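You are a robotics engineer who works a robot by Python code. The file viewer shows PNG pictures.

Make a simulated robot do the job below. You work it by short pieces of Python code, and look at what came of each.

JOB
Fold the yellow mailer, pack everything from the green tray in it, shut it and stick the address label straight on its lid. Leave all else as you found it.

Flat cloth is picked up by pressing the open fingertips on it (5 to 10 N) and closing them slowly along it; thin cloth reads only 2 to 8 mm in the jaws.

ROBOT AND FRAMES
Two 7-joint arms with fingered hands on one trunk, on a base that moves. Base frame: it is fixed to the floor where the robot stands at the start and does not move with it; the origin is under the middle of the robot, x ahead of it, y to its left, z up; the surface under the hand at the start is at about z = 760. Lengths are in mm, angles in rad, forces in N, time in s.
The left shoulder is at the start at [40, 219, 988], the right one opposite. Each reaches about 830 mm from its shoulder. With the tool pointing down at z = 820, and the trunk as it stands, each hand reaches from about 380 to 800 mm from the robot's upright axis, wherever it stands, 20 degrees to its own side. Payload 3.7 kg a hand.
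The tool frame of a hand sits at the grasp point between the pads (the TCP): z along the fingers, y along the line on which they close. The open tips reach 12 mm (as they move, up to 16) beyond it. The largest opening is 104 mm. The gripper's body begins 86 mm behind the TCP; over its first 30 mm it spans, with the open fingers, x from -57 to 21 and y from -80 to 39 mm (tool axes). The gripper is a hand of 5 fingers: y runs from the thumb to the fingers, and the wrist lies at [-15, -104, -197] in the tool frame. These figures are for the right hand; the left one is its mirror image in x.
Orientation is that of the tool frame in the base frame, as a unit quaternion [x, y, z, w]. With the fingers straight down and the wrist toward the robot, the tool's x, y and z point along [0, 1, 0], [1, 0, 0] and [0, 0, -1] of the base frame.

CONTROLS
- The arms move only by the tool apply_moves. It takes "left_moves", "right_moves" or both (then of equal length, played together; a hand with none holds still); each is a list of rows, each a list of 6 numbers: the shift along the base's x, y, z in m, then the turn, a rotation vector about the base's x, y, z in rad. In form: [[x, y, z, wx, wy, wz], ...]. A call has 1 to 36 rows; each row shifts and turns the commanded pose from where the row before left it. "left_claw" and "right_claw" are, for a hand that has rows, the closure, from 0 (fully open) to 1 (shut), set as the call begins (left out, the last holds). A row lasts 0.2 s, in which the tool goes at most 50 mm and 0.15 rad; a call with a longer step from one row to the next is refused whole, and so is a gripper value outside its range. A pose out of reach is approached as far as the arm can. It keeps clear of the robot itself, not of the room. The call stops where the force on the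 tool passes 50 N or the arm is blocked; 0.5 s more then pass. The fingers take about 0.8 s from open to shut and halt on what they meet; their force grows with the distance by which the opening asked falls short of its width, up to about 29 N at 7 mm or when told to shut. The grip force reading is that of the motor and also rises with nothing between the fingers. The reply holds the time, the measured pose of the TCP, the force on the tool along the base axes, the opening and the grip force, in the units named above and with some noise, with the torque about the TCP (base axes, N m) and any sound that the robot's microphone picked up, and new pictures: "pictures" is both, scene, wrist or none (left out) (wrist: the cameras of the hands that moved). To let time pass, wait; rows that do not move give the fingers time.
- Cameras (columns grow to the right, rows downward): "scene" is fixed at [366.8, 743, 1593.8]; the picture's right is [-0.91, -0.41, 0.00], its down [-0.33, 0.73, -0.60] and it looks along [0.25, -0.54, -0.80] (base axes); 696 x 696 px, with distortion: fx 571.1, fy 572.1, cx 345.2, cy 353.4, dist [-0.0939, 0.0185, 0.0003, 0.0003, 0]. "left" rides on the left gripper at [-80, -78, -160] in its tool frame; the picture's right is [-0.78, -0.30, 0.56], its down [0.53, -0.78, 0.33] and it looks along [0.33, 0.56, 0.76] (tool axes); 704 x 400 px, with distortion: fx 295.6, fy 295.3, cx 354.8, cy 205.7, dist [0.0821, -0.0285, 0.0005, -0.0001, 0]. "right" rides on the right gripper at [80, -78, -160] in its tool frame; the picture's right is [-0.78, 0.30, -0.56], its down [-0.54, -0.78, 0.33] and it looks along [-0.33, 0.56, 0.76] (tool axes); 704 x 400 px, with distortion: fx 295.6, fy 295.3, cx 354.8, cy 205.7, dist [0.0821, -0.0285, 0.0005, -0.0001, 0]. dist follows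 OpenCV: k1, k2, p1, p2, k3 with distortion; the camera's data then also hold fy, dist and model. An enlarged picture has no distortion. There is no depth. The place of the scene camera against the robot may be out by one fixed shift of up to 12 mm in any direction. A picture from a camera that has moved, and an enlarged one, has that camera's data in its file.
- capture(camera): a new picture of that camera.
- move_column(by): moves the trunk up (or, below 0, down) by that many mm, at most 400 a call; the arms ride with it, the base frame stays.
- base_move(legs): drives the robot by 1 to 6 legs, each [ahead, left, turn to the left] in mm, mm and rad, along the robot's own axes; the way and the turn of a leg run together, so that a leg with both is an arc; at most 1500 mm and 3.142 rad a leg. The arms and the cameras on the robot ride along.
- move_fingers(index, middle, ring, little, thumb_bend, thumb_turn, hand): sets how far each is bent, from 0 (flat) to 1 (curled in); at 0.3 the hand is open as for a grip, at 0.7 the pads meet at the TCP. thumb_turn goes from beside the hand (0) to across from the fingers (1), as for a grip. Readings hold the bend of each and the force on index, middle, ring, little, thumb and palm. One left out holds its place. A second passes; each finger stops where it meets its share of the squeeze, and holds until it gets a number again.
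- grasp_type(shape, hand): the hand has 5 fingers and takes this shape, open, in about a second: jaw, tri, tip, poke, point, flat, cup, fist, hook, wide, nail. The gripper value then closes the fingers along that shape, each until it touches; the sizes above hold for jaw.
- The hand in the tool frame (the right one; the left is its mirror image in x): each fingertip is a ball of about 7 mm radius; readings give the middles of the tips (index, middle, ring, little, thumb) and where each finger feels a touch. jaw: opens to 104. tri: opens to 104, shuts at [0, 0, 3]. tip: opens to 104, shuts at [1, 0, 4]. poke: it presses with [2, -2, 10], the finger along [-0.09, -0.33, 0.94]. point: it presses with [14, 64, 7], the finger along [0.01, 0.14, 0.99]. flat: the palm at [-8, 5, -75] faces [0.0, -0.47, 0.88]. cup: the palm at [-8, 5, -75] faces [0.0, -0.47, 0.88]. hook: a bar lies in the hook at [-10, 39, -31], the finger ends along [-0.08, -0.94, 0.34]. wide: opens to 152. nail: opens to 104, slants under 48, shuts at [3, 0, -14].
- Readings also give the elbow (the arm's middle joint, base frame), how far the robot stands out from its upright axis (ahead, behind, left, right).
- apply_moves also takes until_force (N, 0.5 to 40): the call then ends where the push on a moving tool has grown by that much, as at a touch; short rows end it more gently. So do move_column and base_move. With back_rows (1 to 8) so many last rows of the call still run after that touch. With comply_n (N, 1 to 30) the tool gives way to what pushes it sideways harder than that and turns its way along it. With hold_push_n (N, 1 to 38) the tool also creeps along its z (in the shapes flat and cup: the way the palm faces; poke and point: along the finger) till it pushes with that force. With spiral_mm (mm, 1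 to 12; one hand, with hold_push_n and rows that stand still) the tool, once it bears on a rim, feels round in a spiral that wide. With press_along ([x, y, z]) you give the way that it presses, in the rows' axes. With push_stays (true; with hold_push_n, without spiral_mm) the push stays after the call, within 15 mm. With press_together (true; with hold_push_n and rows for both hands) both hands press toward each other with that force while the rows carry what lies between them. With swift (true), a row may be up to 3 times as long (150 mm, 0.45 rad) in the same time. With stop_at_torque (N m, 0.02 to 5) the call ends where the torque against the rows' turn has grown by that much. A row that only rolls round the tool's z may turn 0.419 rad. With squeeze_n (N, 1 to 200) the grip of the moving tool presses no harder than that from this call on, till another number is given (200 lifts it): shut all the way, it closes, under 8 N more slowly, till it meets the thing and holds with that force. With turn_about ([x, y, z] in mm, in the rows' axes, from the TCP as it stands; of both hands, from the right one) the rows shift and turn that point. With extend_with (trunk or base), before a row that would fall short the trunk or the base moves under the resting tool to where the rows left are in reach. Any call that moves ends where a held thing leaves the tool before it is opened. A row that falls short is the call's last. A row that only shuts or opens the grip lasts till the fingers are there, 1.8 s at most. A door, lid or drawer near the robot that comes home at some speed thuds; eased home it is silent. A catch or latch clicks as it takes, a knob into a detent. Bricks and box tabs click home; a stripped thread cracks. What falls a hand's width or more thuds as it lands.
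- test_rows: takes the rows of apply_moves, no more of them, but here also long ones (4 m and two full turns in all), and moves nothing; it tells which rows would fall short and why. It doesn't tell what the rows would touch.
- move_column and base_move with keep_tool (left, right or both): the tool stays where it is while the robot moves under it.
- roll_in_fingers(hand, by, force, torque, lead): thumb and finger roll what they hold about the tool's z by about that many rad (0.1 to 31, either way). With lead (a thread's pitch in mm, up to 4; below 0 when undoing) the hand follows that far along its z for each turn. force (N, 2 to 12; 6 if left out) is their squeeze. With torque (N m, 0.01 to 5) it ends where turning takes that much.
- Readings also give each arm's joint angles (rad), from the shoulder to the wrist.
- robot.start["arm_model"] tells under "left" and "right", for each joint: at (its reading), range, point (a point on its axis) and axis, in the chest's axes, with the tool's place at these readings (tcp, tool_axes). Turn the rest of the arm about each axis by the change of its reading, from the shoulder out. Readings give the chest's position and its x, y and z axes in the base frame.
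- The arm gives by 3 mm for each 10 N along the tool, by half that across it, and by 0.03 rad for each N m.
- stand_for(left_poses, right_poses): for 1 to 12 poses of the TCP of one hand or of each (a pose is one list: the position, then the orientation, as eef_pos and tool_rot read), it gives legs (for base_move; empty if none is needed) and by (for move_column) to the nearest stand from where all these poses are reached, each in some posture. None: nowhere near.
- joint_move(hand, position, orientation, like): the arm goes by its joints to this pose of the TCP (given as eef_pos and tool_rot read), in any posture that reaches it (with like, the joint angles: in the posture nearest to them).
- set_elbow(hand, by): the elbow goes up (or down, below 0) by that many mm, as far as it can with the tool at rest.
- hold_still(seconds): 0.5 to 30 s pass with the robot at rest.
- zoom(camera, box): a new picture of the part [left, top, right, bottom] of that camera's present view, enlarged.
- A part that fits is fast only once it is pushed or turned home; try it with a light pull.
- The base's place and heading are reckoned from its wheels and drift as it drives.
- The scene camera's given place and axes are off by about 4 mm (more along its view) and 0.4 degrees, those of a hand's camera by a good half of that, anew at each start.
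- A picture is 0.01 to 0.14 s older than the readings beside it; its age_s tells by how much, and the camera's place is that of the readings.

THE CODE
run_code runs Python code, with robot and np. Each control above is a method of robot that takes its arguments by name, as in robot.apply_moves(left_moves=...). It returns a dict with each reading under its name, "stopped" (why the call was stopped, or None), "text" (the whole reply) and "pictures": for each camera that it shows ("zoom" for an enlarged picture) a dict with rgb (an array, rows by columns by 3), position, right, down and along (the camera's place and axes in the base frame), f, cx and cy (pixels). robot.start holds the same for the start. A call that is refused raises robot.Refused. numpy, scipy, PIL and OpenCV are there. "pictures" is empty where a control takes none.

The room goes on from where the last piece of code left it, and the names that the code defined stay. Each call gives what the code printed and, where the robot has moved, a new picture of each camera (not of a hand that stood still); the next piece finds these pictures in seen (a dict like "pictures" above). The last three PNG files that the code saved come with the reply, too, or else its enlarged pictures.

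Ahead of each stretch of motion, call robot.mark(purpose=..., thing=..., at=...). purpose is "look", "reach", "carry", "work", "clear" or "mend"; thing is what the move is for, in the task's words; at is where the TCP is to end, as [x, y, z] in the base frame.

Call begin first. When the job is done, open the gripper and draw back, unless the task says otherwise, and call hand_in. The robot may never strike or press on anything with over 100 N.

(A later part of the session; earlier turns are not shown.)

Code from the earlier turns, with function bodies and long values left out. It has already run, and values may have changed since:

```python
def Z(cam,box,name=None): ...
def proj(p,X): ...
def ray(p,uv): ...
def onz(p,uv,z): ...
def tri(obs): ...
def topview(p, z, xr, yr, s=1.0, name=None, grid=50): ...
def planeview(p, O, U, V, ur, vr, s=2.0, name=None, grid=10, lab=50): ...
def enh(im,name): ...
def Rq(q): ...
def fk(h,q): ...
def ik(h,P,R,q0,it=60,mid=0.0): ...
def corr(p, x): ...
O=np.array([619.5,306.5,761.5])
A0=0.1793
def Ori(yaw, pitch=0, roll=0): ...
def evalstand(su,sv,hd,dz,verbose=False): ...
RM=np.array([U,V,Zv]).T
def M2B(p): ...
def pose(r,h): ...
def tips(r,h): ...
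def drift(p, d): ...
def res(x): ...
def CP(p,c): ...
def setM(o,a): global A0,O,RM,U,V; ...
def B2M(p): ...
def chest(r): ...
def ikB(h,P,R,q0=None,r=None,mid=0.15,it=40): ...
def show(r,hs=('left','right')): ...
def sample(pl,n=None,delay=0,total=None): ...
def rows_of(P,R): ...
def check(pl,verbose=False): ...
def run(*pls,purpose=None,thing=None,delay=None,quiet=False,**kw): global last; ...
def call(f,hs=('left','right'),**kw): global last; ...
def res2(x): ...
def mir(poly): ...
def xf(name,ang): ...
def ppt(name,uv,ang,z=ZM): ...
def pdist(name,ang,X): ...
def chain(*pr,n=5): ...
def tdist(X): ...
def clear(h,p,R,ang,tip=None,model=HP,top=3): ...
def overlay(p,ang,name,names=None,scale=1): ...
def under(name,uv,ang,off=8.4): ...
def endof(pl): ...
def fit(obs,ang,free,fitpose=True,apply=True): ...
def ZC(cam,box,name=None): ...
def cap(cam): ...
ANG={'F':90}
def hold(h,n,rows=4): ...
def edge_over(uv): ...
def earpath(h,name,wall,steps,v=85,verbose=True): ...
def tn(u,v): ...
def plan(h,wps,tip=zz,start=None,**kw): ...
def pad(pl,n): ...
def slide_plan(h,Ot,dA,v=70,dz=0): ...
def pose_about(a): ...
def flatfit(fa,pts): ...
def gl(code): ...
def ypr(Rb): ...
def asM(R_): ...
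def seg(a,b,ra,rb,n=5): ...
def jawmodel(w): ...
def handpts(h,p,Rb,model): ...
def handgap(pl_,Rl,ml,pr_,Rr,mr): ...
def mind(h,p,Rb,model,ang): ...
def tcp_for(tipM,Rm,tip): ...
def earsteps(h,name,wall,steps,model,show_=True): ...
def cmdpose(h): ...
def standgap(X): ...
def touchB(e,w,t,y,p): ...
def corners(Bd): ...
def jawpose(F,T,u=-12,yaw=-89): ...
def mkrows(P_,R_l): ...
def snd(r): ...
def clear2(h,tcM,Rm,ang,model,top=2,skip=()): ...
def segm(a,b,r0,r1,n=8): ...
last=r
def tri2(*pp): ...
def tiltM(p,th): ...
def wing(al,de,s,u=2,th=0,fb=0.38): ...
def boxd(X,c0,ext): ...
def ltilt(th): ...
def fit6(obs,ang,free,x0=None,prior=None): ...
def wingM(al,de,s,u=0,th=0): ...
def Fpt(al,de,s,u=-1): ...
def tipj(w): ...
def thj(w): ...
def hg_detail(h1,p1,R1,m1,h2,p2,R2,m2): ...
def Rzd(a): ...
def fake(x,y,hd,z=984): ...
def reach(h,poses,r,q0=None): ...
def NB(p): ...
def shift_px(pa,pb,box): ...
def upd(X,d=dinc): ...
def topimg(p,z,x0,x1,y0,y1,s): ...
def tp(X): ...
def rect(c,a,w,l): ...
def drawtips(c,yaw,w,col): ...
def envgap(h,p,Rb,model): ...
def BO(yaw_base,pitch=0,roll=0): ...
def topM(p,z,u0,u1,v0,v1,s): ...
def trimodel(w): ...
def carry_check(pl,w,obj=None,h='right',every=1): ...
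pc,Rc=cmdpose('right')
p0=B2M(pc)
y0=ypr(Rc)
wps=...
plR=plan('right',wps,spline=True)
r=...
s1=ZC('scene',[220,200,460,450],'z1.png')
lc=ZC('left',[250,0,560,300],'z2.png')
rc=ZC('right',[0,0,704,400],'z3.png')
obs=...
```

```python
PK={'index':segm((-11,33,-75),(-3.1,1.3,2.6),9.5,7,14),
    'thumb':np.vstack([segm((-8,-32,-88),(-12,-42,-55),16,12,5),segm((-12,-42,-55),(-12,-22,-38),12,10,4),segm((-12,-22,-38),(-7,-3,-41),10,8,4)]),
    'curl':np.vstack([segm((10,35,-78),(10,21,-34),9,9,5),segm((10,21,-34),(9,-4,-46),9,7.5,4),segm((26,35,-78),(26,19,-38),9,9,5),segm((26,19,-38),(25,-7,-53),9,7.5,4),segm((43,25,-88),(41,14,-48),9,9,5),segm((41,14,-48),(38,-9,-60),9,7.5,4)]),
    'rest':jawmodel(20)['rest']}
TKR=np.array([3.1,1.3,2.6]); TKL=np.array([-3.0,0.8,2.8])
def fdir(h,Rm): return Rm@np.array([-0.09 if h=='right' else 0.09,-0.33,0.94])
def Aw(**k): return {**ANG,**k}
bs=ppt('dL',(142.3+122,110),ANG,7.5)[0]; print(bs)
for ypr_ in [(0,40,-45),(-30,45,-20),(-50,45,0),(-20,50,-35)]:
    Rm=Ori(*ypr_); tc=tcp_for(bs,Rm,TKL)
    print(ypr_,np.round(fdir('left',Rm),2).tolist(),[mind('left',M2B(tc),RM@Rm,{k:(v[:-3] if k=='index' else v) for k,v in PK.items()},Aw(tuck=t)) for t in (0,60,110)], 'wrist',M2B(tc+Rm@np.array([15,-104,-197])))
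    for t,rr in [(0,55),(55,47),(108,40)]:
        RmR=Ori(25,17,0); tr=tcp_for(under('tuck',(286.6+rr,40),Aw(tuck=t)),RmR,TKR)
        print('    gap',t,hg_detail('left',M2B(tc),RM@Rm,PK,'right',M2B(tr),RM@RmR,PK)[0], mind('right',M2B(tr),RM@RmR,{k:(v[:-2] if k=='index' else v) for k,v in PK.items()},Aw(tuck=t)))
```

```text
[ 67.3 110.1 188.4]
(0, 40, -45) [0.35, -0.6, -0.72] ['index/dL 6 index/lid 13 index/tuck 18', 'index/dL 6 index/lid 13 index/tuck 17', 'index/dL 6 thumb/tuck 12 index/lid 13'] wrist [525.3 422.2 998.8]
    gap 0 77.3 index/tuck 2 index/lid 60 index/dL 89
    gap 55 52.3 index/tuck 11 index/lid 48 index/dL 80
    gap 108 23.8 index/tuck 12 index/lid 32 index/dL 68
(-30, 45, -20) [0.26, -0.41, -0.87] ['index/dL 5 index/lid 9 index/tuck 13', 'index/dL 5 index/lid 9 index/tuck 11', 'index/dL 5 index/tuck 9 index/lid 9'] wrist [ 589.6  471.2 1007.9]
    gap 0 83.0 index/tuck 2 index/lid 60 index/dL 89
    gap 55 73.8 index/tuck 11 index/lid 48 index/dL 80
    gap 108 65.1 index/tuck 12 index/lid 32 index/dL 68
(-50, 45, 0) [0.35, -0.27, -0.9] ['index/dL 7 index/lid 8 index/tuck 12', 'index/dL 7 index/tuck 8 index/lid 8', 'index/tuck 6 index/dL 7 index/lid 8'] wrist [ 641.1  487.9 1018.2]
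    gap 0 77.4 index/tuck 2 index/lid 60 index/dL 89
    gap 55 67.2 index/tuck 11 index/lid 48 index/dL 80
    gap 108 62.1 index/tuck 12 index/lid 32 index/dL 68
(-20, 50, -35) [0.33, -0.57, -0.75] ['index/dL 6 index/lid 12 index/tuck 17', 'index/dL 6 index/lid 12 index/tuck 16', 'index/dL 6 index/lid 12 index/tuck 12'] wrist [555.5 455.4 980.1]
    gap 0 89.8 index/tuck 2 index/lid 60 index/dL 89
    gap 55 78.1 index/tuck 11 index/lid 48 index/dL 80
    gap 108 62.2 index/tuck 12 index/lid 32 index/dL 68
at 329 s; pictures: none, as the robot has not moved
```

```python
RbL=Ori(-20,48,-35); RtR=Ori(25,15,0)
plL=plan('left',[((-15,172,166),Ori(-36,40,-18),200),((45,118,185),RbL,130),(bs,RbL,55)],tip=TKL,spline=True)
c0=under('tuck',(286.6+55,40),ANG); print(c0)
plR=plan('right',[((25,20,286),Ori(24,15,0),130),((66,36,296),RtR,110),((88,40,287),RtR,70),(c0+np.array([3,0,0]),RtR,55)],tip=TKR,spline=True)
check(plL); check(plR)
def pathcheck(pl,h,tip,ang,every=1,model=None):
    P,Rr=sample(pl); m=model or PK
    for p_,R_ in list(zip(P,Rr))[::every]:
        Rb=R_.as_matrix(); print(h[0],B2M(p_+Rb@tip), mind(h,p_,Rb,m,ang), envgap(h,p_,Rb,m) if h=='right' else '')
pathcheck(plL,'left',TKL,ANG); pathcheck(plR,'right',TKR,ANG)
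```

```text
[ 82.9  40.  266. ]
left rows 11 margin 0.34 err 0.0 elbow z 918
every row is in reach
left fingertips at the last pose, as now bent (base frame): [[693.0, 279.0, 950.0], [681.0, 325.0, 968.0], [684.0, 343.0, 962.0], [687.0, 355.0, 957.0], [674.0, 312.0, 973.0]]
right rows 8 margin 0.31 err 0.0 elbow z 1107
every row is in reach
right fingertips at the last pose, as now bent (base frame): [[688.0, 205.0, 1028.0], [669.0, 192.0, 1070.0], [666.0, 176.0, 1077.0], [663.0, 163.0, 1083.0], [674.0, 213.0, 1069.0]]
l [-85.9 233.4 141.1] index/oL 132 index/bL 132 index/F 134 
l [-74.9 224.8 144.8] index/oL 126 index/bL 126 index/F 129 
l [-57.  210.5 150.9] index/oL 119 index/bL 119 index/eFL 122 
l [-39.4 195.5 157. ] curl/dL 109 index/oL 113 index/bL 113 
l [-22.4 179.6 163.2] curl/dL 90 index/bL 108 index/oL 108 
l [ -7.4 163.7 169. ] curl/dL 74 index/lid 94 index/tuck 104 
l [  6.8 148.1 174.4] curl/dL 60 index/lid 73 index/tuck 83 
l [ 21.6 133.6 179.3] curl/dL 46 index/lid 53 index/tuck 62 
l [ 38.  121.7 183.6] index/dL 30 index/lid 33 index/tuck 43 
l [ 49.1 116.2 185.7] index/dL 19 index/lid 21 index/tuck 31 
l [ 58.5 112.9 187.2] index/dL 9 index/lid 11 index/tuck 22 
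l [ 67.3 110.1 188.4] index/dL 0 index/lid 2 index/tuck 15 
r [ -5.5   9.3 259.6] curl/tuck 59 index/lid 86 index/dL 129 table 255 tray 317 items 319 disp 354 label 363 stand 343
r [  6.3  13.  271. ] curl/tuck 55 index/lid 83 index/dL 125 table 266 tray 327 items 329 disp 361 label 371 stand 338
r [ 25.3  20.1 286.2] index/tuck 42 index/lid 82 index/dL 120 table 281 tray 343 items 345 disp 373 label 385 stand 329
r [ 43.7  28.4 294.3] index/tuck 28 index/lid 81 index/dL 114 table 289 tray 355 items 357 disp 383 label 396 stand 316
r [ 63.5  35.4 296.2] index/tuck 16 index/lid 78 index/dL 107 table 291 tray 360 items 364 disp 387 label 402 stand 300
r [ 77.2  38.3 294.1] index/tuck 12 index/lid 75 index/dL 103 table 289 tray 361 items 365 disp 387 label 402 stand 287
r [ 88.1  40.  286.8] index/tuck 10 index/lid 69 index/dL 97 table 282 tray 358 items 363 disp 383 label 398 stand 274
r [ 88.6  40.2 276.1] index/tuck 6 index/lid 58 index/dL 89 table 271 tray 350 items 355 disp 376 label 391 stand 268
r [ 85.9  40.  266. ] index/tuck 3 index/lid 48 index/dL 82 table 261 tray 342 items 348 disp 369 label 385 stand 266
at 329 s; pictures: scene
```

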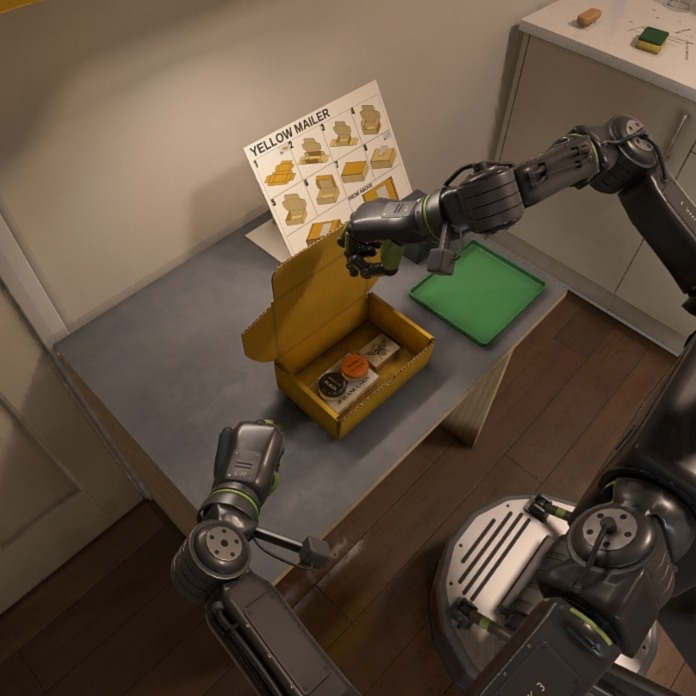

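```python
r=run(plR,plL,delay={'right':3},purpose='reach',thing="tuck flap of the mailer's lid")
print(r['left_fingertips'][0], r['right_fingertips'][0])
s1=ZC('scene',[200,180,420,400],'z1.png')
lc=ZC('left',[250,60,560,330],'z2.png')
```

```text
t 333.0 stopped None
right tcpM [ 87.9  36.2 268.3] F(M) [-0.4  0.4  0.2] w 0.1 ff [0.1, 0.1, 0.1, 0.0, 0.0, 0.0] q [1.997, -0.058, -1.524, 1.0, 1.306, -1.136, 0.817] idxM [ 89.2  39.4 266. ]
left tcpM [ 66.1 114.5 187.6] F(M) [0.8 0.4 0.4] w 0.1 ff [0.2, 0.0, 0.1, 0.0, 0.1, 0.1] q [1.093, 1.166, -0.983, 1.89, 0.824, -0.321, 1.225] idxM [ 66.7 110.2 185.7]
>> left joints allow a turn about the tool's z of: [0.175, -2.618]
>> right joints allow a turn about the tool's z of: [0.698, -1.047]
[-2.0, -1.4, 4.0] [2.3, 1.9, 2.9]
at 333 s; pictures: scene, right, left, z1.png, z2.png
```

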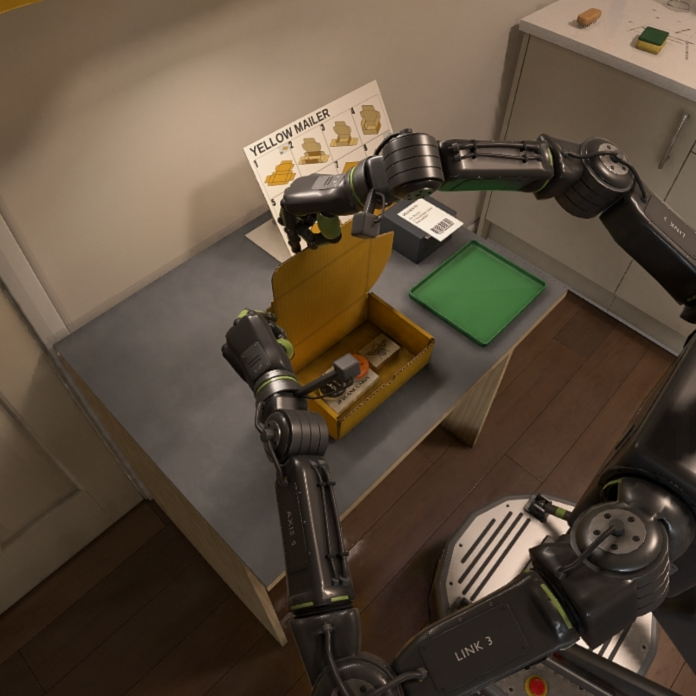

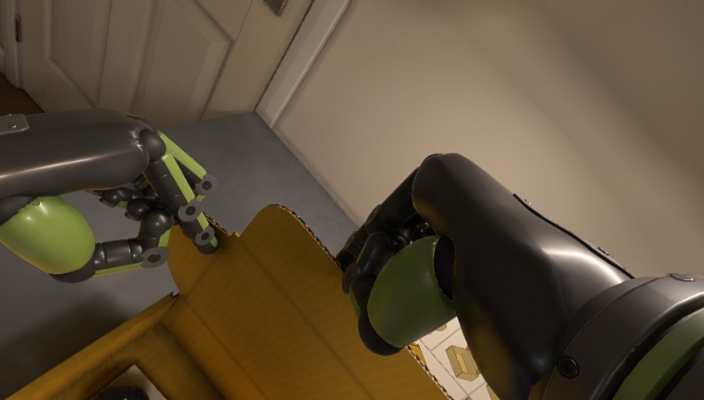

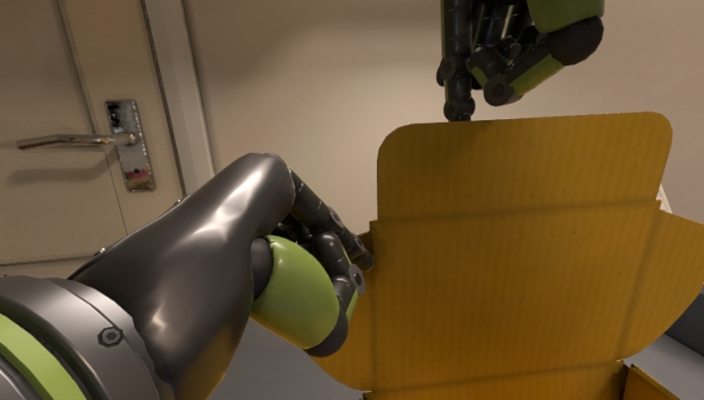

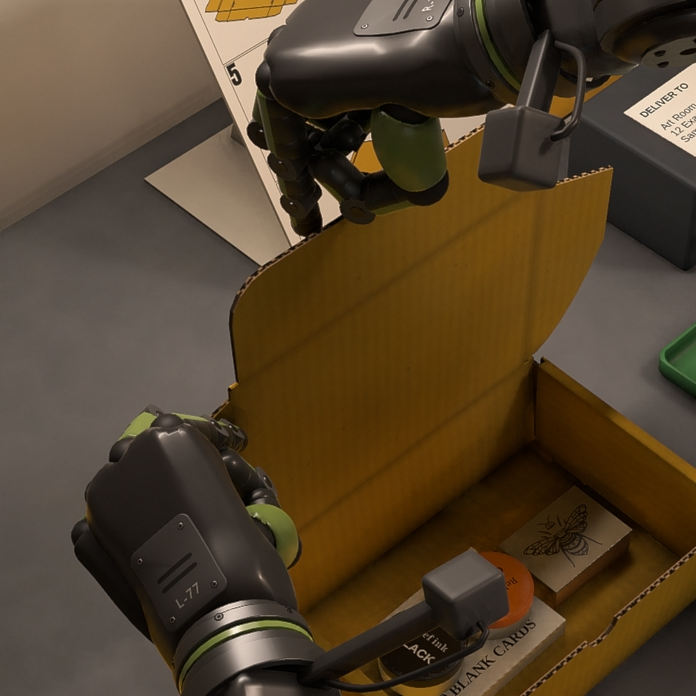

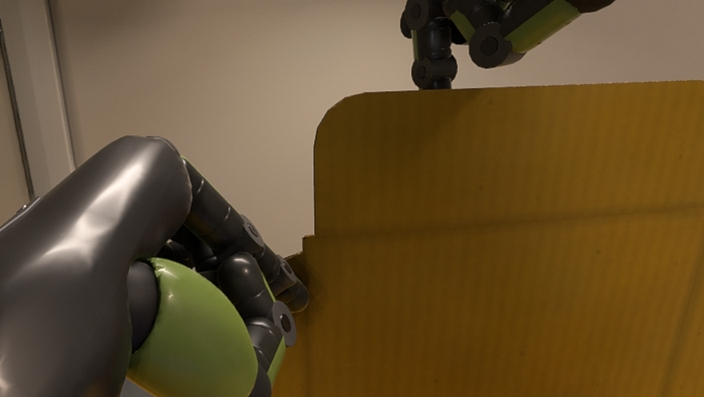

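```python
wps=[(under('tuck',(286.6+rr,40),Aw(tuck=t,lid=ANG['lid']+0.8)),RtR,sp) for t,rr,sp in [(10,53,45),(30,50,55),(55,46,60),(80,42,60),(97,40,50),(109,39,35)]]
plR=plan('right',wps,tip=TKR,spline=True); check(plR); print([w[0] for w in wps])
r=run(plR,purpose='work',thing="tuck flap of the mailer's lid (fold it)")
print(r['left_finger forces'], r['left_ft_force'], r['right_touch'])
s1=ZC('scene',[200,180,460,440],'z1.png')
lc=ZC('left',[250,60,704,400],'z2.png')
```

```text
right rows 10 margin 0.34 err 0.0 elbow z 1091
every row is in reach
right fingertips at the last pose, as now bent (base frame): [[637.0, 224.0, 967.0], [620.0, 211.0, 1014.0], [616.0, 195.0, 1021.0], [613.0, 183.0, 1027.0], [622.0, 227.0, 1009.0]]
[array([ 70.8,  40. , 264.4]), array([ 54.3,  40. , 257.7]), array([ 39.6,  40. , 242.9]), array([ 33.2,  40. , 225. ]), array([ 32.7,  40. , 212.9]), array([ 34.1,  40. , 204.7])]
t 335.5 stopped None
right tcpM [ 34.9  37.3 207.1] F(M) [1.  0.7 0.8] w 0.1 ff [0.0, 0.1, 0.0, 0.0, 1.0, 0.1] q [1.965, 0.04, -1.604, 1.388, 1.155, -1.15, 1.148] idxM [ 31.8  39.3 204. ]
>> right joints allow a turn about the tool's z of: [1.047, -1.571]
[0.0, 0.0, 0.0, 0.0, 0.0, 0.0] [-0.5, 1.1, -0.4] [None, None, None, None, [5.3, -30.3, -25.2]]
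at 335 s; pictures: scene, right, z1.png, z2.png
```

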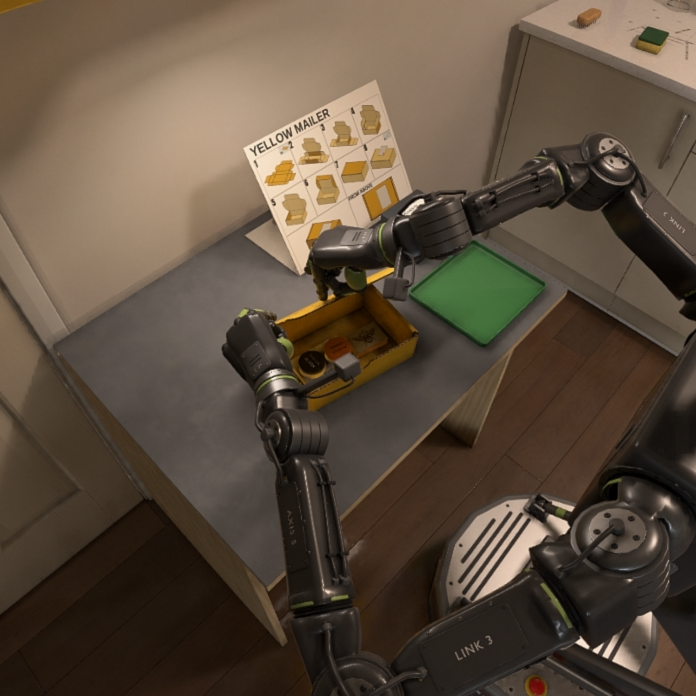

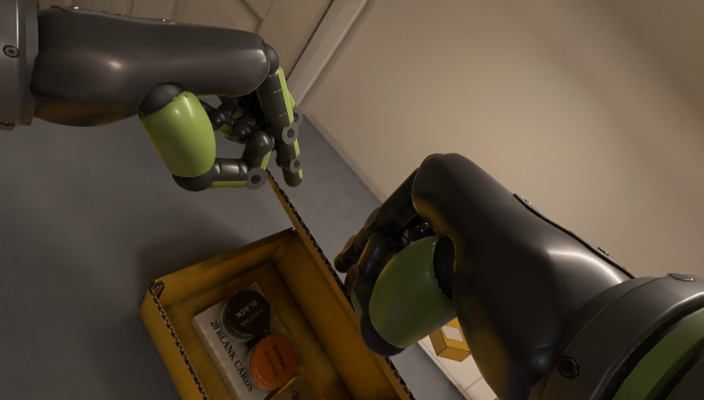

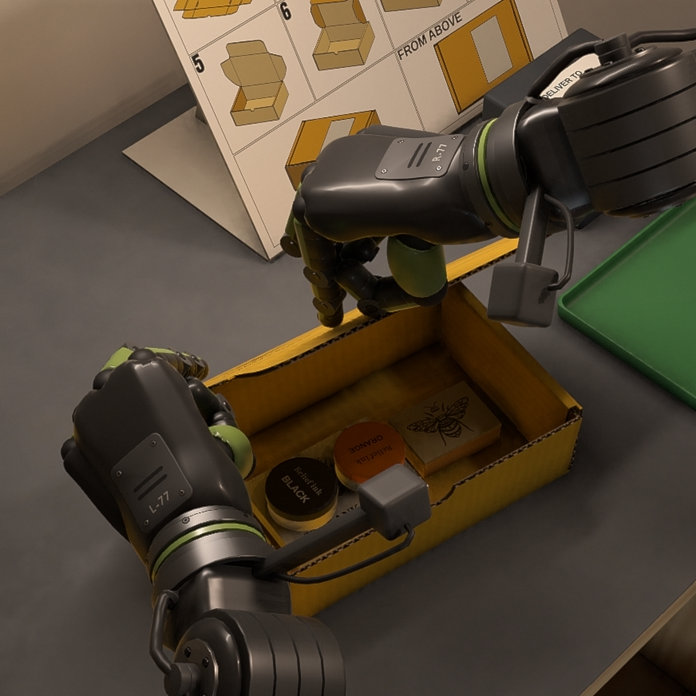

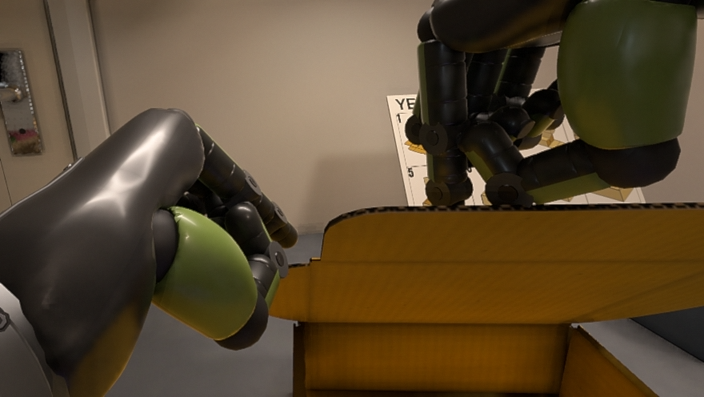

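```python
rc=ZC('right',[100,130,460,400],'z1.png')
lc=ZC('left',[200,130,704,400],'z2.png')
s2=ZC('scene',[230,250,440,430],'z3.png')
```

```text
at 335 s; pictures: z1.png, z2.png, z3.png
```

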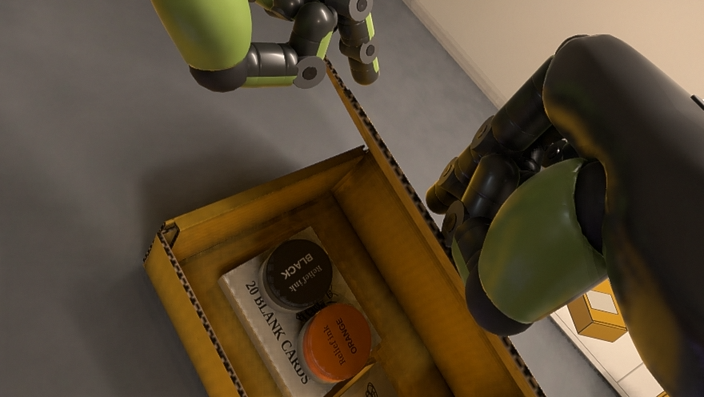

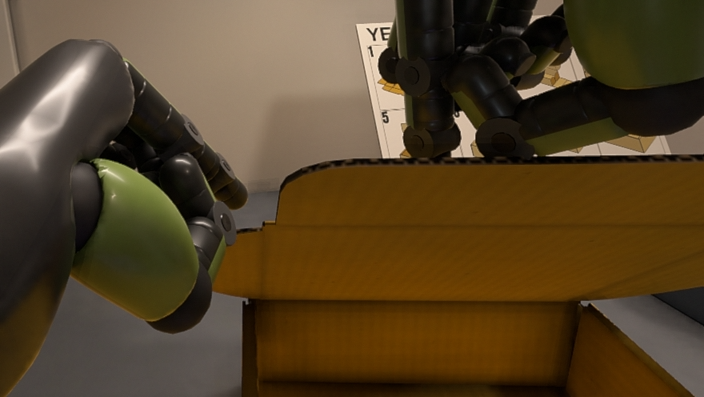

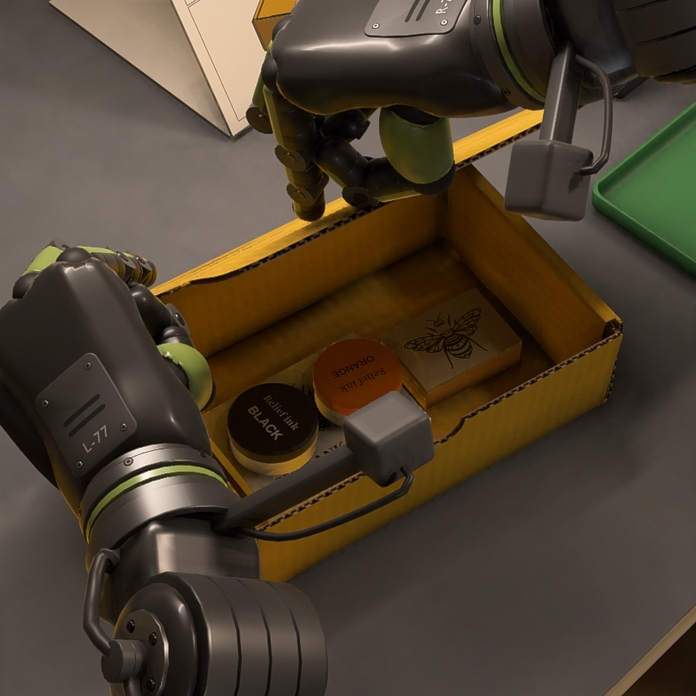

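```python
O_before=O.copy(); A0_before=A0
ANG['lid']=42; ANG['tuck']=8
setM(M2B((40,0,0)),A0-np.radians(8))
obs=[(s2,'F',(-142,-112.4),-1.3,(620,329)),(s2,'oR',(-75.4,-115.1),-2.6,(607,400)),
(s2,'B',(142.3,-112.4),-1.3,(462,165)),
(rc,'F',(-142,112.4),-1.3,(161,235)),(rc,'oL',(-75.4,115.1),-2.6,(143,263)),(rc,'B',(142.3,112.4),-1.3,(368,150)),(rc,'oL',(-75.4,183.5),-2.6,(165,222)),
(lc,'B',(142.3,112.4),-1.3,(244,301)),(lc,'B',(142.3,-112.4),-1.3,(588,303)),(lc,'lid',(286.6,105.1),-1.3,(263,223)),(lc,'tuck',(328,100),-1.3,(280,187)),(lc,'tuck',(350,78),-1.3,(330,161)),
(rc,'tuck',(350,78),-1.3,(372,133)),
]
r_=fit(obs[:-1],ANG,['F','B','lid','tuck'],True,True)
print(O,np.degrees(A0),{k:round(v,1) for k,v in ANG.items()})
overlay(rc,ANG,'z1.png'); overlay(lc,ANG,'z2.png'); overlay(s2,ANG,'z3.png')
pR,RR=pose(last,'right'); pL,RL=pose(last,'left')
print('R tip',B2M(pR+RR@np.array(last['right_fingertips'][0])),'thumb touch',B2M(pR+RR@np.array(last['right_touch'][4])),'L tip',B2M(pL+RL@np.array(last['left_fingertips'][0])))
print(mind('left',pL,RL,PK,ANG), mind('right',pR,RR,PK,ANG))
print('moved',O-O_before,np.degrees(A0-A0_before))
```

```text
shift(M) [ 8.9 -3.5  0. ] turn deg -3.18 {'F': 86.0, 'B': 91.2, 'lid': 36.9, 'tuck': 5.0} res mm [-0.5  2.8  0.6  1.5 -3.9 -4.7  0.6 -2.1  0.3 -0.1 -1.7  0.7  0.9  0.1  1.8  1.2 -0.   3.  -2.   0.  -2.  -0.1  6.6 -0.7]
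[633.7 178.  762.6] -32.47489438427483 {'F': 86.0, 'eFL': 90, 'B': 91.2, 'lid': 36.9, 'eBL': 90, 'dL': -1.0, 'oL': 90.3, 'bL': 85, 'iL': 95, 'eFR': 85.2, 'eBR': 85.6, 'oR': 90, 'bR': 85, 'iR': 95, 'dR': 1.4, 'tuck': 5.0}
R tip [-24.7  39.9 204. ] thumb touch [-53.3  21.5 223.5] L tip [ -3.6 117.6 189.4]
index/dL 10 index/lid 12 thumb/tuck 13 thumb/tuck 2 index/lid 17 index/dL 62
moved [ 43.3 -21.9   0. ] -11.179253660275686
at 335 s; pictures: z1.png, z2.png, z3.png
```

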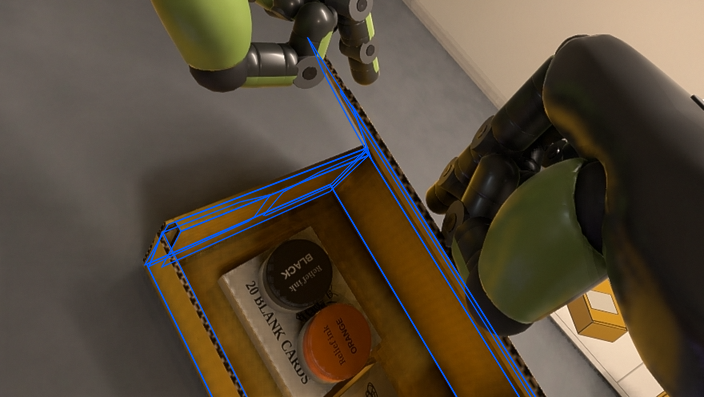

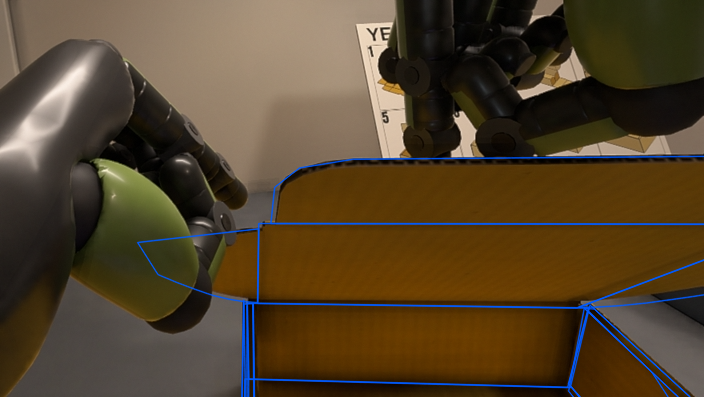

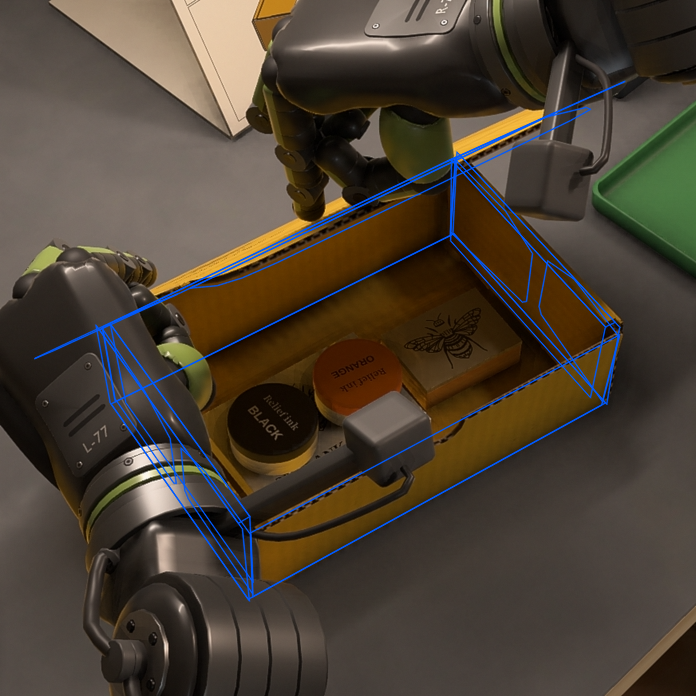

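```python
pcl,Rcl=cmdpose('left'); tl=B2M(pcl+Rcl@TKL); yl=ypr(Rcl); pcr,Rcr=cmdpose('right'); tr=B2M(pcr+Rcr@TKR); yr=ypr(Rcr); print(tl,yl,tr,yr)
RpinL=Ori(-50,27,0); RflR=Ori(12,30,46)
print(fdir('left',RpinL)*100, fdir('right',RflR)*100)
plL=plan('left',[((-22,140,197),Ori(yl[0]-6,yl[1]-3,yl[2]+6),110),((-56,152,160),Ori(-32,37,-18),130),((-42,126,108),Ori(-46,29,-4),120),((-18,112.5,84),RpinL,70)],tip=TKL,spline=True)
plR=plan('right',[((8,38,240),Ori(yr[0],yr[1],0),90),((42,10,262),Ori(yr[0]-3,17,5),130),((66,-90,255),Ori(24,23,24),200),((72,-172,205),Ori(15,28,40),170),((72,-176,150),RflR,110)],tip=TKR,spline=True)
check(plL); check(plR)
pathcheck(plL,'left',TKL,ANG); pathcheck(plR,'right',TKR,Aw(B=86,lid=24))
```

```text
[ -3.5 116.9 187.7] [ -7.8  47.1 -35.1] [-21.9  42.  205.5] [36.4 15.8  0.5]
[ 15.4  -4.4 -98.7] [  4.7  66.6 -74.5]
left rows 11 margin 0.59 err 0.0 elbow z 897
every row is in reach
left fingertips at the last pose, as now bent (base frame): [[679.0, 283.0, 847.0], [687.0, 311.0, 889.0], [703.0, 320.0, 895.0], [714.0, 326.0, 900.0], [673.0, 306.0, 884.0]]
right rows 14 margin 0.43 err 0.0 elbow z 932
every row is in reach
right fingertips at the last pose, as now bent (base frame): [[597.0, -8.0, 912.0], [559.0, -34.0, 932.0], [548.0, -46.0, 924.0], [539.0, -55.0, 919.0], [568.0, -23.0, 940.0]]
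l [ -3.5 116.9 187.7] index/dL 9 index/lid 11 thumb/tuck 12 
l [-12.3 129.5 194.7] index/dL 17 index/lid 21 index/tuck 24 
l [-24.9 142.3 196.3] index/dL 27 index/lid 33 index/tuck 34 
l [-36.6 149.2 189.1] index/dL 32 index/lid 41 index/tuck 42 
l [-47.7 152.6 176.5] index/dL 38 index/lid 49 index/tuck 50 
l [-55.5 152.2 161.4] index/dL 44 index/lid 55 index/tuck 57 
l [-58.  146.8 143.3] curl/dL 41 index/tuck 54 index/lid 57 
l [-53.3 137.4 125.8] curl/dL 26 index/tuck 42 curl/lid 47 
l [-43.8 127.5 110.3] curl/dL 11 index/tuck 27 curl/lid 33 
l [-35.4 121.5 100.5] curl/dL 1 index/tuck 20 index/lid 23 
l [-26.2 116.4  91.5] curl/dL -8 index/lid 13 index/tuck 14 
l [-18.  112.5  84. ] curl/dL -9 index/lid 8 index/bL 9 
r [-21.9  42.  205.5] curl/tuck -10 index/lid 43 index/dL 75 table 201 tray 301 items 305 disp 336 label 351 stand 281
r [-12.9  42.1 217. ] curl/tuck -9 index/lid 37 index/dL 72 table 212 tray 307 items 311 disp 340 label 356 stand 279
r [ -1.6  40.9 230.5] index/tuck -5 index/lid 34 index/dL 72 table 226 tray 313 items 317 disp 345 label 360 stand 276
r [ 11.   36.6 242.6] index/tuck -8 index/lid 36 index/dL 77 table 238 tray 317 items 321 disp 346 label 361 stand 272
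r [ 28.8  24.5 255.1] index/tuck 13 index/lid 45 index/dL 92 table 250 tray 316 items 321 disp 339 label 354 stand 265
r [ 44.7   6.  263.2] thumb/tuck 26 index/lid 55 index/dL 112 table 258 tray 310 items 315 disp 325 label 339 stand 258
r [ 57.2 -22.6 266.3] thumb/tuck 32 index/lid 62 index/dR 103 table 261 tray 296 items 300 disp 299 label 312 stand 254
r [ 63.2 -55.8 262.9] thumb/tuck 29 index/lid 61 index/dR 80 table 258 tray 276 items 280 disp 268 label 279 stand 253
r [ 66.1 -90.8 254.8] thumb/tuck 32 index/lid 56 index/dR 61 table 250 tray 254 items 256 disp 235 label 245 stand 253
r [  68.3 -122.4  244.5] thumb/tuck 46 index/lid 52 index/dR 54 table 240 tray 234 items 235 disp 206 label 214 stand 252
r [  70.5 -151.7  229. ] index/dR 50 index/lid 59 index/tuck 62 table 224 tray 213 items 212 disp 176 label 181 stand 248
r [  71.9 -171.2  206.8] index/dR 38 index/lid 70 index/tuck 75 table 202 tray 189 items 187 disp 144 label 146 stand 239
r [  72.3 -176.5  186. ] index/dR 30 index/lid 71 index/tuck 81 table 181 tray 168 items 167 disp 121 label 122 stand 230
r [  72.2 -176.8  164.5] thumb/dR 23 index/lid 68 thumb/tuck 86 table 160 tray 146 items 143 disp 98 label 100 stand 219
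r [  72. -176.  150.] index/dR 18 index/lid 66 thumb/tuck 88 table 145 tray 131 items 126 disp 84 label 87 stand 212
at 335 s; pictures: scene
```

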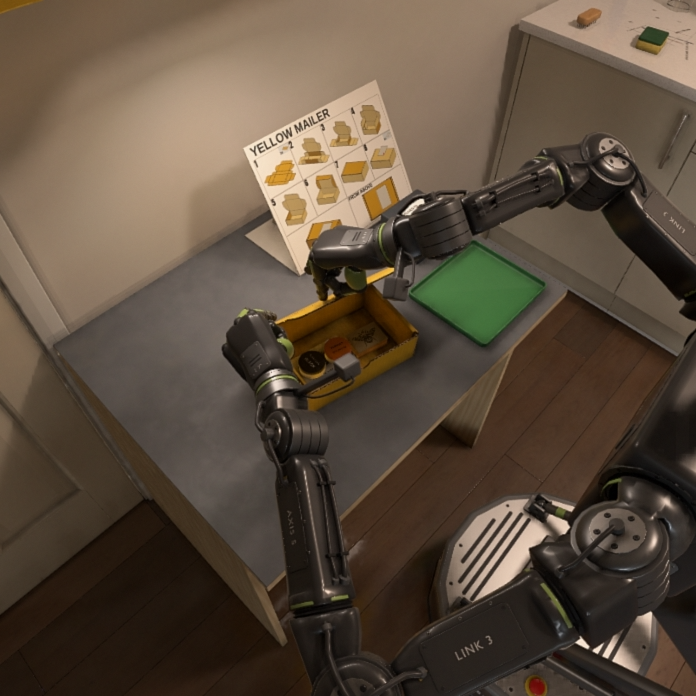

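```python
import inspect
print(ANG)
s=ZC('scene',[220,200,460,450],'s_now.png')
```

```text
{'F': 86.04925825251581, 'eFL': 90, 'B': 91.21561199295864, 'lid': 36.93602814631729, 'eBL': 90, 'dL': -0.9693865127789699, 'oL': 90.28498238987875, 'bL': 85, 'iL': 95, 'eFR': 85.15280464285037, 'eBR': 85.55101816101866, 'oR': 90, 'bR': 85, 'iR': 95, 'dR': 1.3649516022805497, 'tuck': 5.04282767950376}
at 335 s; pictures: s_now.png
```

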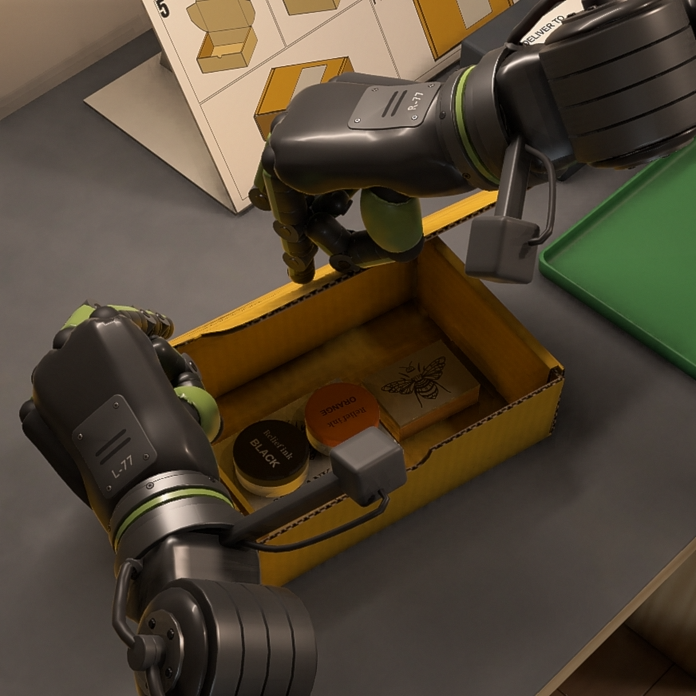

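```python
import dis
from PIL import Image
pl_=robot.capture(camera='left')['pictures']['left']; pr_=robot.capture(camera='right')['pictures']['right']; ps_=robot.capture(camera='scene')['pictures']['scene']
Image.fromarray(np.vstack([pl_['rgb'],pr_['rgb']])).save('lr.png')
Image.fromarray(ps_['rgb']).save('sc.png')
```

```text
at 335 s; pictures: lr.png, sc.png
```

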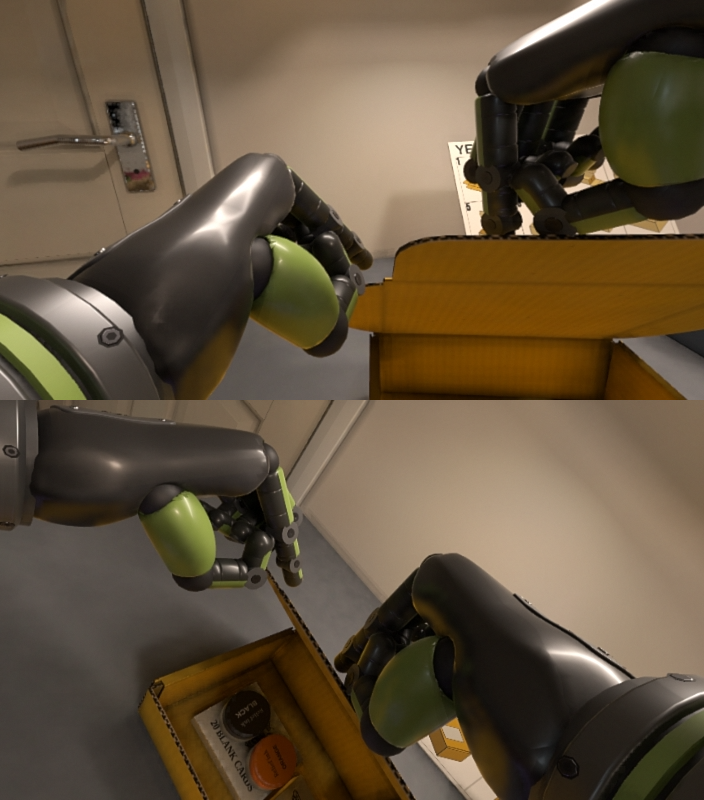

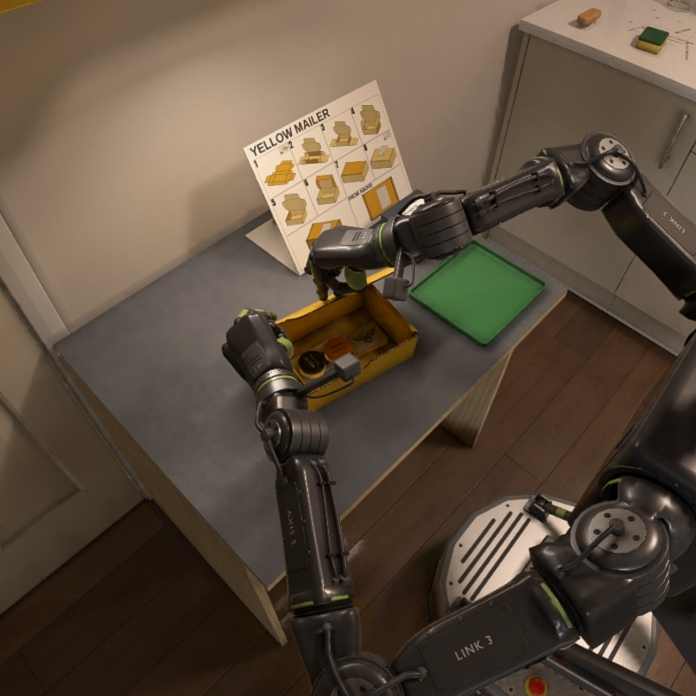

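```python
print(plL['n'],plR['n'])
print('lid 37'); pathcheck(plL,'left',TKL,ANG)
print('lid 19'); pathcheck(plL,'left',TKL,Aw(lid=19,B=88))
print('R lid 37'); pathcheck(plR,'right',TKR,ANG)
print('R lid 19'); pathcheck(plR,'right',TKR,Aw(lid=19,B=88))
```

```text
11 14
lid 37
l [ -3.5 116.9 187.7] index/dL 9 index/lid 11 thumb/tuck 12 
l [-12.3 129.5 194.7] index/dL 17 index/lid 21 index/tuck 24 
l [-24.9 142.3 196.3] index/dL 27 index/lid 33 index/tuck 34 
l [-36.6 149.2 189.1] index/dL 32 index/lid 41 index/tuck 42 
l [-47.7 152.6 176.5] index/dL 38 index/lid 49 index/tuck 50 
l [-55.5 152.2 161.4] index/dL 44 index/lid 55 index/tuck 57 
l [-58.  146.8 143.3] curl/dL 41 index/tuck 54 index/lid 57 
l [-53.3 137.4 125.8] curl/dL 26 index/tuck 42 curl/lid 47 
l [-43.8 127.5 110.3] curl/dL 11 index/tuck 27 curl/lid 33 
l [-35.4 121.5 100.5] curl/dL 1 index/tuck 20 index/lid 23 
l [-26.2 116.4  91.5] curl/dL -8 index/lid 13 index/tuck 14 
l [-18.  112.5  84. ] curl/dL -9 index/lid 8 index/bL 9 
lid 19
l [ -3.5 116.9 187.7] index/dL 33 index/lid 34 index/tuck 36 
l [-12.3 129.5 194.7] index/dL 43 index/lid 45 index/tuck 47 
l [-24.9 142.3 196.3] index/dL 57 index/lid 62 index/tuck 63 
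l [-36.6 149.2 189.1] index/dL 69 index/lid 77 index/tuck 78 
l [-47.7 152.6 176.5] index/dL 81 index/lid 90 index/tuck 93 
l [-55.5 152.2 161.4] curl/dL 82 index/bL 94 index/oL 94 
l [-58.  146.8 143.3] index/bL 75 index/oL 75 index/iL 77 
l [-53.3 137.4 125.8] index/oL 55 index/bL 55 index/iL 57 
l [-43.8 127.5 110.3] index/bL 37 index/oL 37 index/iL 39 
l [-35.4 121.5 100.5] index/oL 26 index/bL 26 index/iL 27 
l [-26.2 116.4  91.5] index/bL 17 index/oL 17 index/iL 17 
l [-18.  112.5  84. ] index/bL 9 index/iL 9 index/oL 9 
R lid 37
r [-21.9  42.  205.5] thumb/tuck 2 index/lid 18 index/dL 62 table 201 tray 301 items 305 disp 336 label 351 stand 281
r [-12.9  42.1 217. ] thumb/tuck 16 index/lid 29 index/dL 67 table 212 tray 307 items 311 disp 340 label 356 stand 279
r [ -1.6  40.9 230.5] thumb/tuck 33 index/lid 44 index/dL 77 table 226 tray 313 items 317 disp 345 label 360 stand 276
r [ 11.   36.6 242.6] thumb/tuck 49 index/lid 60 index/dL 91 table 238 tray 317 items 321 disp 346 label 361 stand 272
r [ 28.8  24.5 255.1] thumb/tuck 68 index/lid 79 index/dL 112 table 250 tray 316 items 321 disp 339 label 354 stand 265
r [ 44.7   6.  263.2] thumb/tuck 82 index/lid 95 index/dL 136 table 258 tray 310 items 315 disp 325 label 339 stand 258
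r [ 57.2 -22.6 266.3] thumb/tuck 90 index/lid 105 thumb/dR 130 table 261 tray 296 items 300 disp 299 label 312 stand 254
r [ 63.2 -55.8 262.9] thumb/tuck 89 index/lid 106 thumb/dR 116 table 258 tray 276 items 280 disp 268 label 279 stand 253
r [ 66.1 -90.8 254.8] thumb/tuck 87 thumb/lid 102 index/dR 104 table 250 tray 254 items 256 disp 235 label 245 stand 253
r [  68.3 -122.4  244.5] thumb/tuck 90 index/dR 99 index/lid 99 table 240 tray 234 items 235 disp 206 label 214 stand 252
r [  70.5 -151.7  229. ] thumb/dR 91 thumb/tuck 99 index/lid 101 table 224 tray 213 items 212 disp 176 label 181 stand 248
r [  71.9 -171.2  206.8] thumb/dR 73 index/lid 100 thumb/tuck 103 table 202 tray 189 items 187 disp 144 label 146 stand 239
r [  72.3 -176.5  186. ] thumb/dR 57 index/lid 94 thumb/tuck 100 table 181 tray 168 items 167 disp 121 label 122 stand 230
r [  72.2 -176.8  164.5] thumb/dR 41 index/lid 85 thumb/tuck 96 table 160 tray 146 items 143 disp 98 label 100 stand 219
r [  72. -176.  150.] thumb/dR 32 index/lid 79 thumb/tuck 94 table 145 tray 131 items 126 disp 84 label 87 stand 212
R lid 19
r [-21.9  42.  205.5] curl/tuck -2 curl/lid 46 index/dL 78 table 201 tray 301 items 305 disp 336 label 351 stand 281
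r [-12.9  42.1 217. ] curl/tuck -8 index/lid 41 index/dL 74 table 212 tray 307 items 311 disp 340 label 356 stand 279
r [ -1.6  40.9 230.5] curl/tuck -2 index/lid 36 index/dL 73 table 226 tray 313 items 317 disp 345 label 360 stand 276
r [ 11.   36.6 242.6] index/tuck -8 index/lid 36 index/dL 77 table 238 tray 317 items 321 disp 346 label 361 stand 272
r [ 28.8  24.5 255.1] index/tuck 5 index/lid 42 index/dL 90 table 250 tray 316 items 321 disp 339 label 354 stand 265
r [ 44.7   6.  263.2] thumb/tuck 21 index/lid 51 index/dL 110 table 258 tray 310 items 315 disp 325 label 339 stand 258
r [ 57.2 -22.6 266.3] thumb/tuck 26 index/lid 57 index/dR 100 table 261 tray 296 items 300 disp 299 label 312 stand 254
r [ 63.2 -55.8 262.9] thumb/tuck 23 index/lid 57 index/dR 77 table 258 tray 276 items 280 disp 268 label 279 stand 253
r [ 66.1 -90.8 254.8] thumb/tuck 26 index/lid 51 index/dR 57 table 250 tray 254 items 256 disp 235 label 245 stand 253
r [  68.3 -122.4  244.5] thumb/tuck 42 index/lid 47 index/dR 50 table 240 tray 234 items 235 disp 206 label 214 stand 252
r [  70.5 -151.7  229. ] index/dR 46 index/lid 55 index/tuck 59 table 224 tray 213 items 212 disp 176 label 181 stand 248
r [  71.9 -171.2  206.8] index/dR 34 index/lid 67 index/tuck 72 table 202 tray 189 items 187 disp 144 label 146 stand 239
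r [  72.3 -176.5  186. ] index/dR 26 index/lid 69 index/tuck 79 table 181 tray 168 items 167 disp 121 label 122 stand 230
r [  72.2 -176.8  164.5] index/dR 21 index/lid 67 thumb/tuck 86 table 160 tray 146 items 143 disp 98 label 100 stand 219
r [  72. -176.  150.] index/dR 16 index/lid 65 thumb/tuck 89 table 145 tray 131 items 126 disp 84 label 87 stand 212
at 335 s; pictures: none, as the robot has not moved
```

```python
PL,RL=sample(plL)
wL=[(np.array([-24.9,142.3,196.3]),None,150)]
# re-plan left so that it ends, slowing down, short of the pin
def at_row(pl,tip,i):
    P,Rr=sample(pl); Rb=Rr[i].as_matrix(); return B2M(P[i]+Rb@tip), RM.T@Rb
w=[(*at_row(plL,TKL,i),v) for i,v in ((2,140),(4,140),(6,140),(8,110))]
plL2=plan('left',w,tip=TKL,spline=True)
print(plL2['n']); check(plL2); check(plR)
r=run(plR,plL2,purpose='reach',thing='dust flaps of the yellow mailer',delay={'right':1})
s=ZC('scene',[220,200,460,450],'s1.png')
```

```text
9
left rows 9 margin 0.61 err 0.0 elbow z 911
every row is in reach
left fingertips at the last pose, as now bent (base frame): [[666.0, 309.0, 873.0], [674.0, 341.0, 913.0], [689.0, 351.0, 918.0], [700.0, 358.0, 921.0], [660.0, 334.0, 910.0]]
right rows 14 margin 0.43 err 0.0 elbow z 932
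every row is in reach
right fingertips at the last pose, as now bent (base frame): [[597.0, -8.0, 912.0], [559.0, -34.0, 932.0], [548.0, -46.0, 924.0], [539.0, -55.0, 919.0], [568.0, -23.0, 940.0]]
t 339.0 stopped None
right tcpM [  69.7 -179.7  149. ] F(M) [ 0.4 -0.  -0.7] w 0.1 ff [0.0, 0.1, 0.1, 0.0, 0.0, 0.0] q [1.496, 0.848, -1.501, 2.044, 0.319, -0.993, 2.183] idxM [  70.6 -175.4  149.2]
left tcpM [-42.7 129.3 112.4] F(M) [0.1 0.4 0.8] w 0.1 ff [0.0, 0.0, 0.1, 0.0, 0.0, 0.0] q [1.237, 1.045, -1.059, 1.426, 2.278, -0.972, -0.899] idxM [-43.2 125.9 111. ]
>> left joints allow a turn about the tool's z of: [1.396, -3.84]
>> right joints allow a turn about the tool's z of: [1.745, -6.283]
at 339 s; pictures: scene, right, left, s1.png
```

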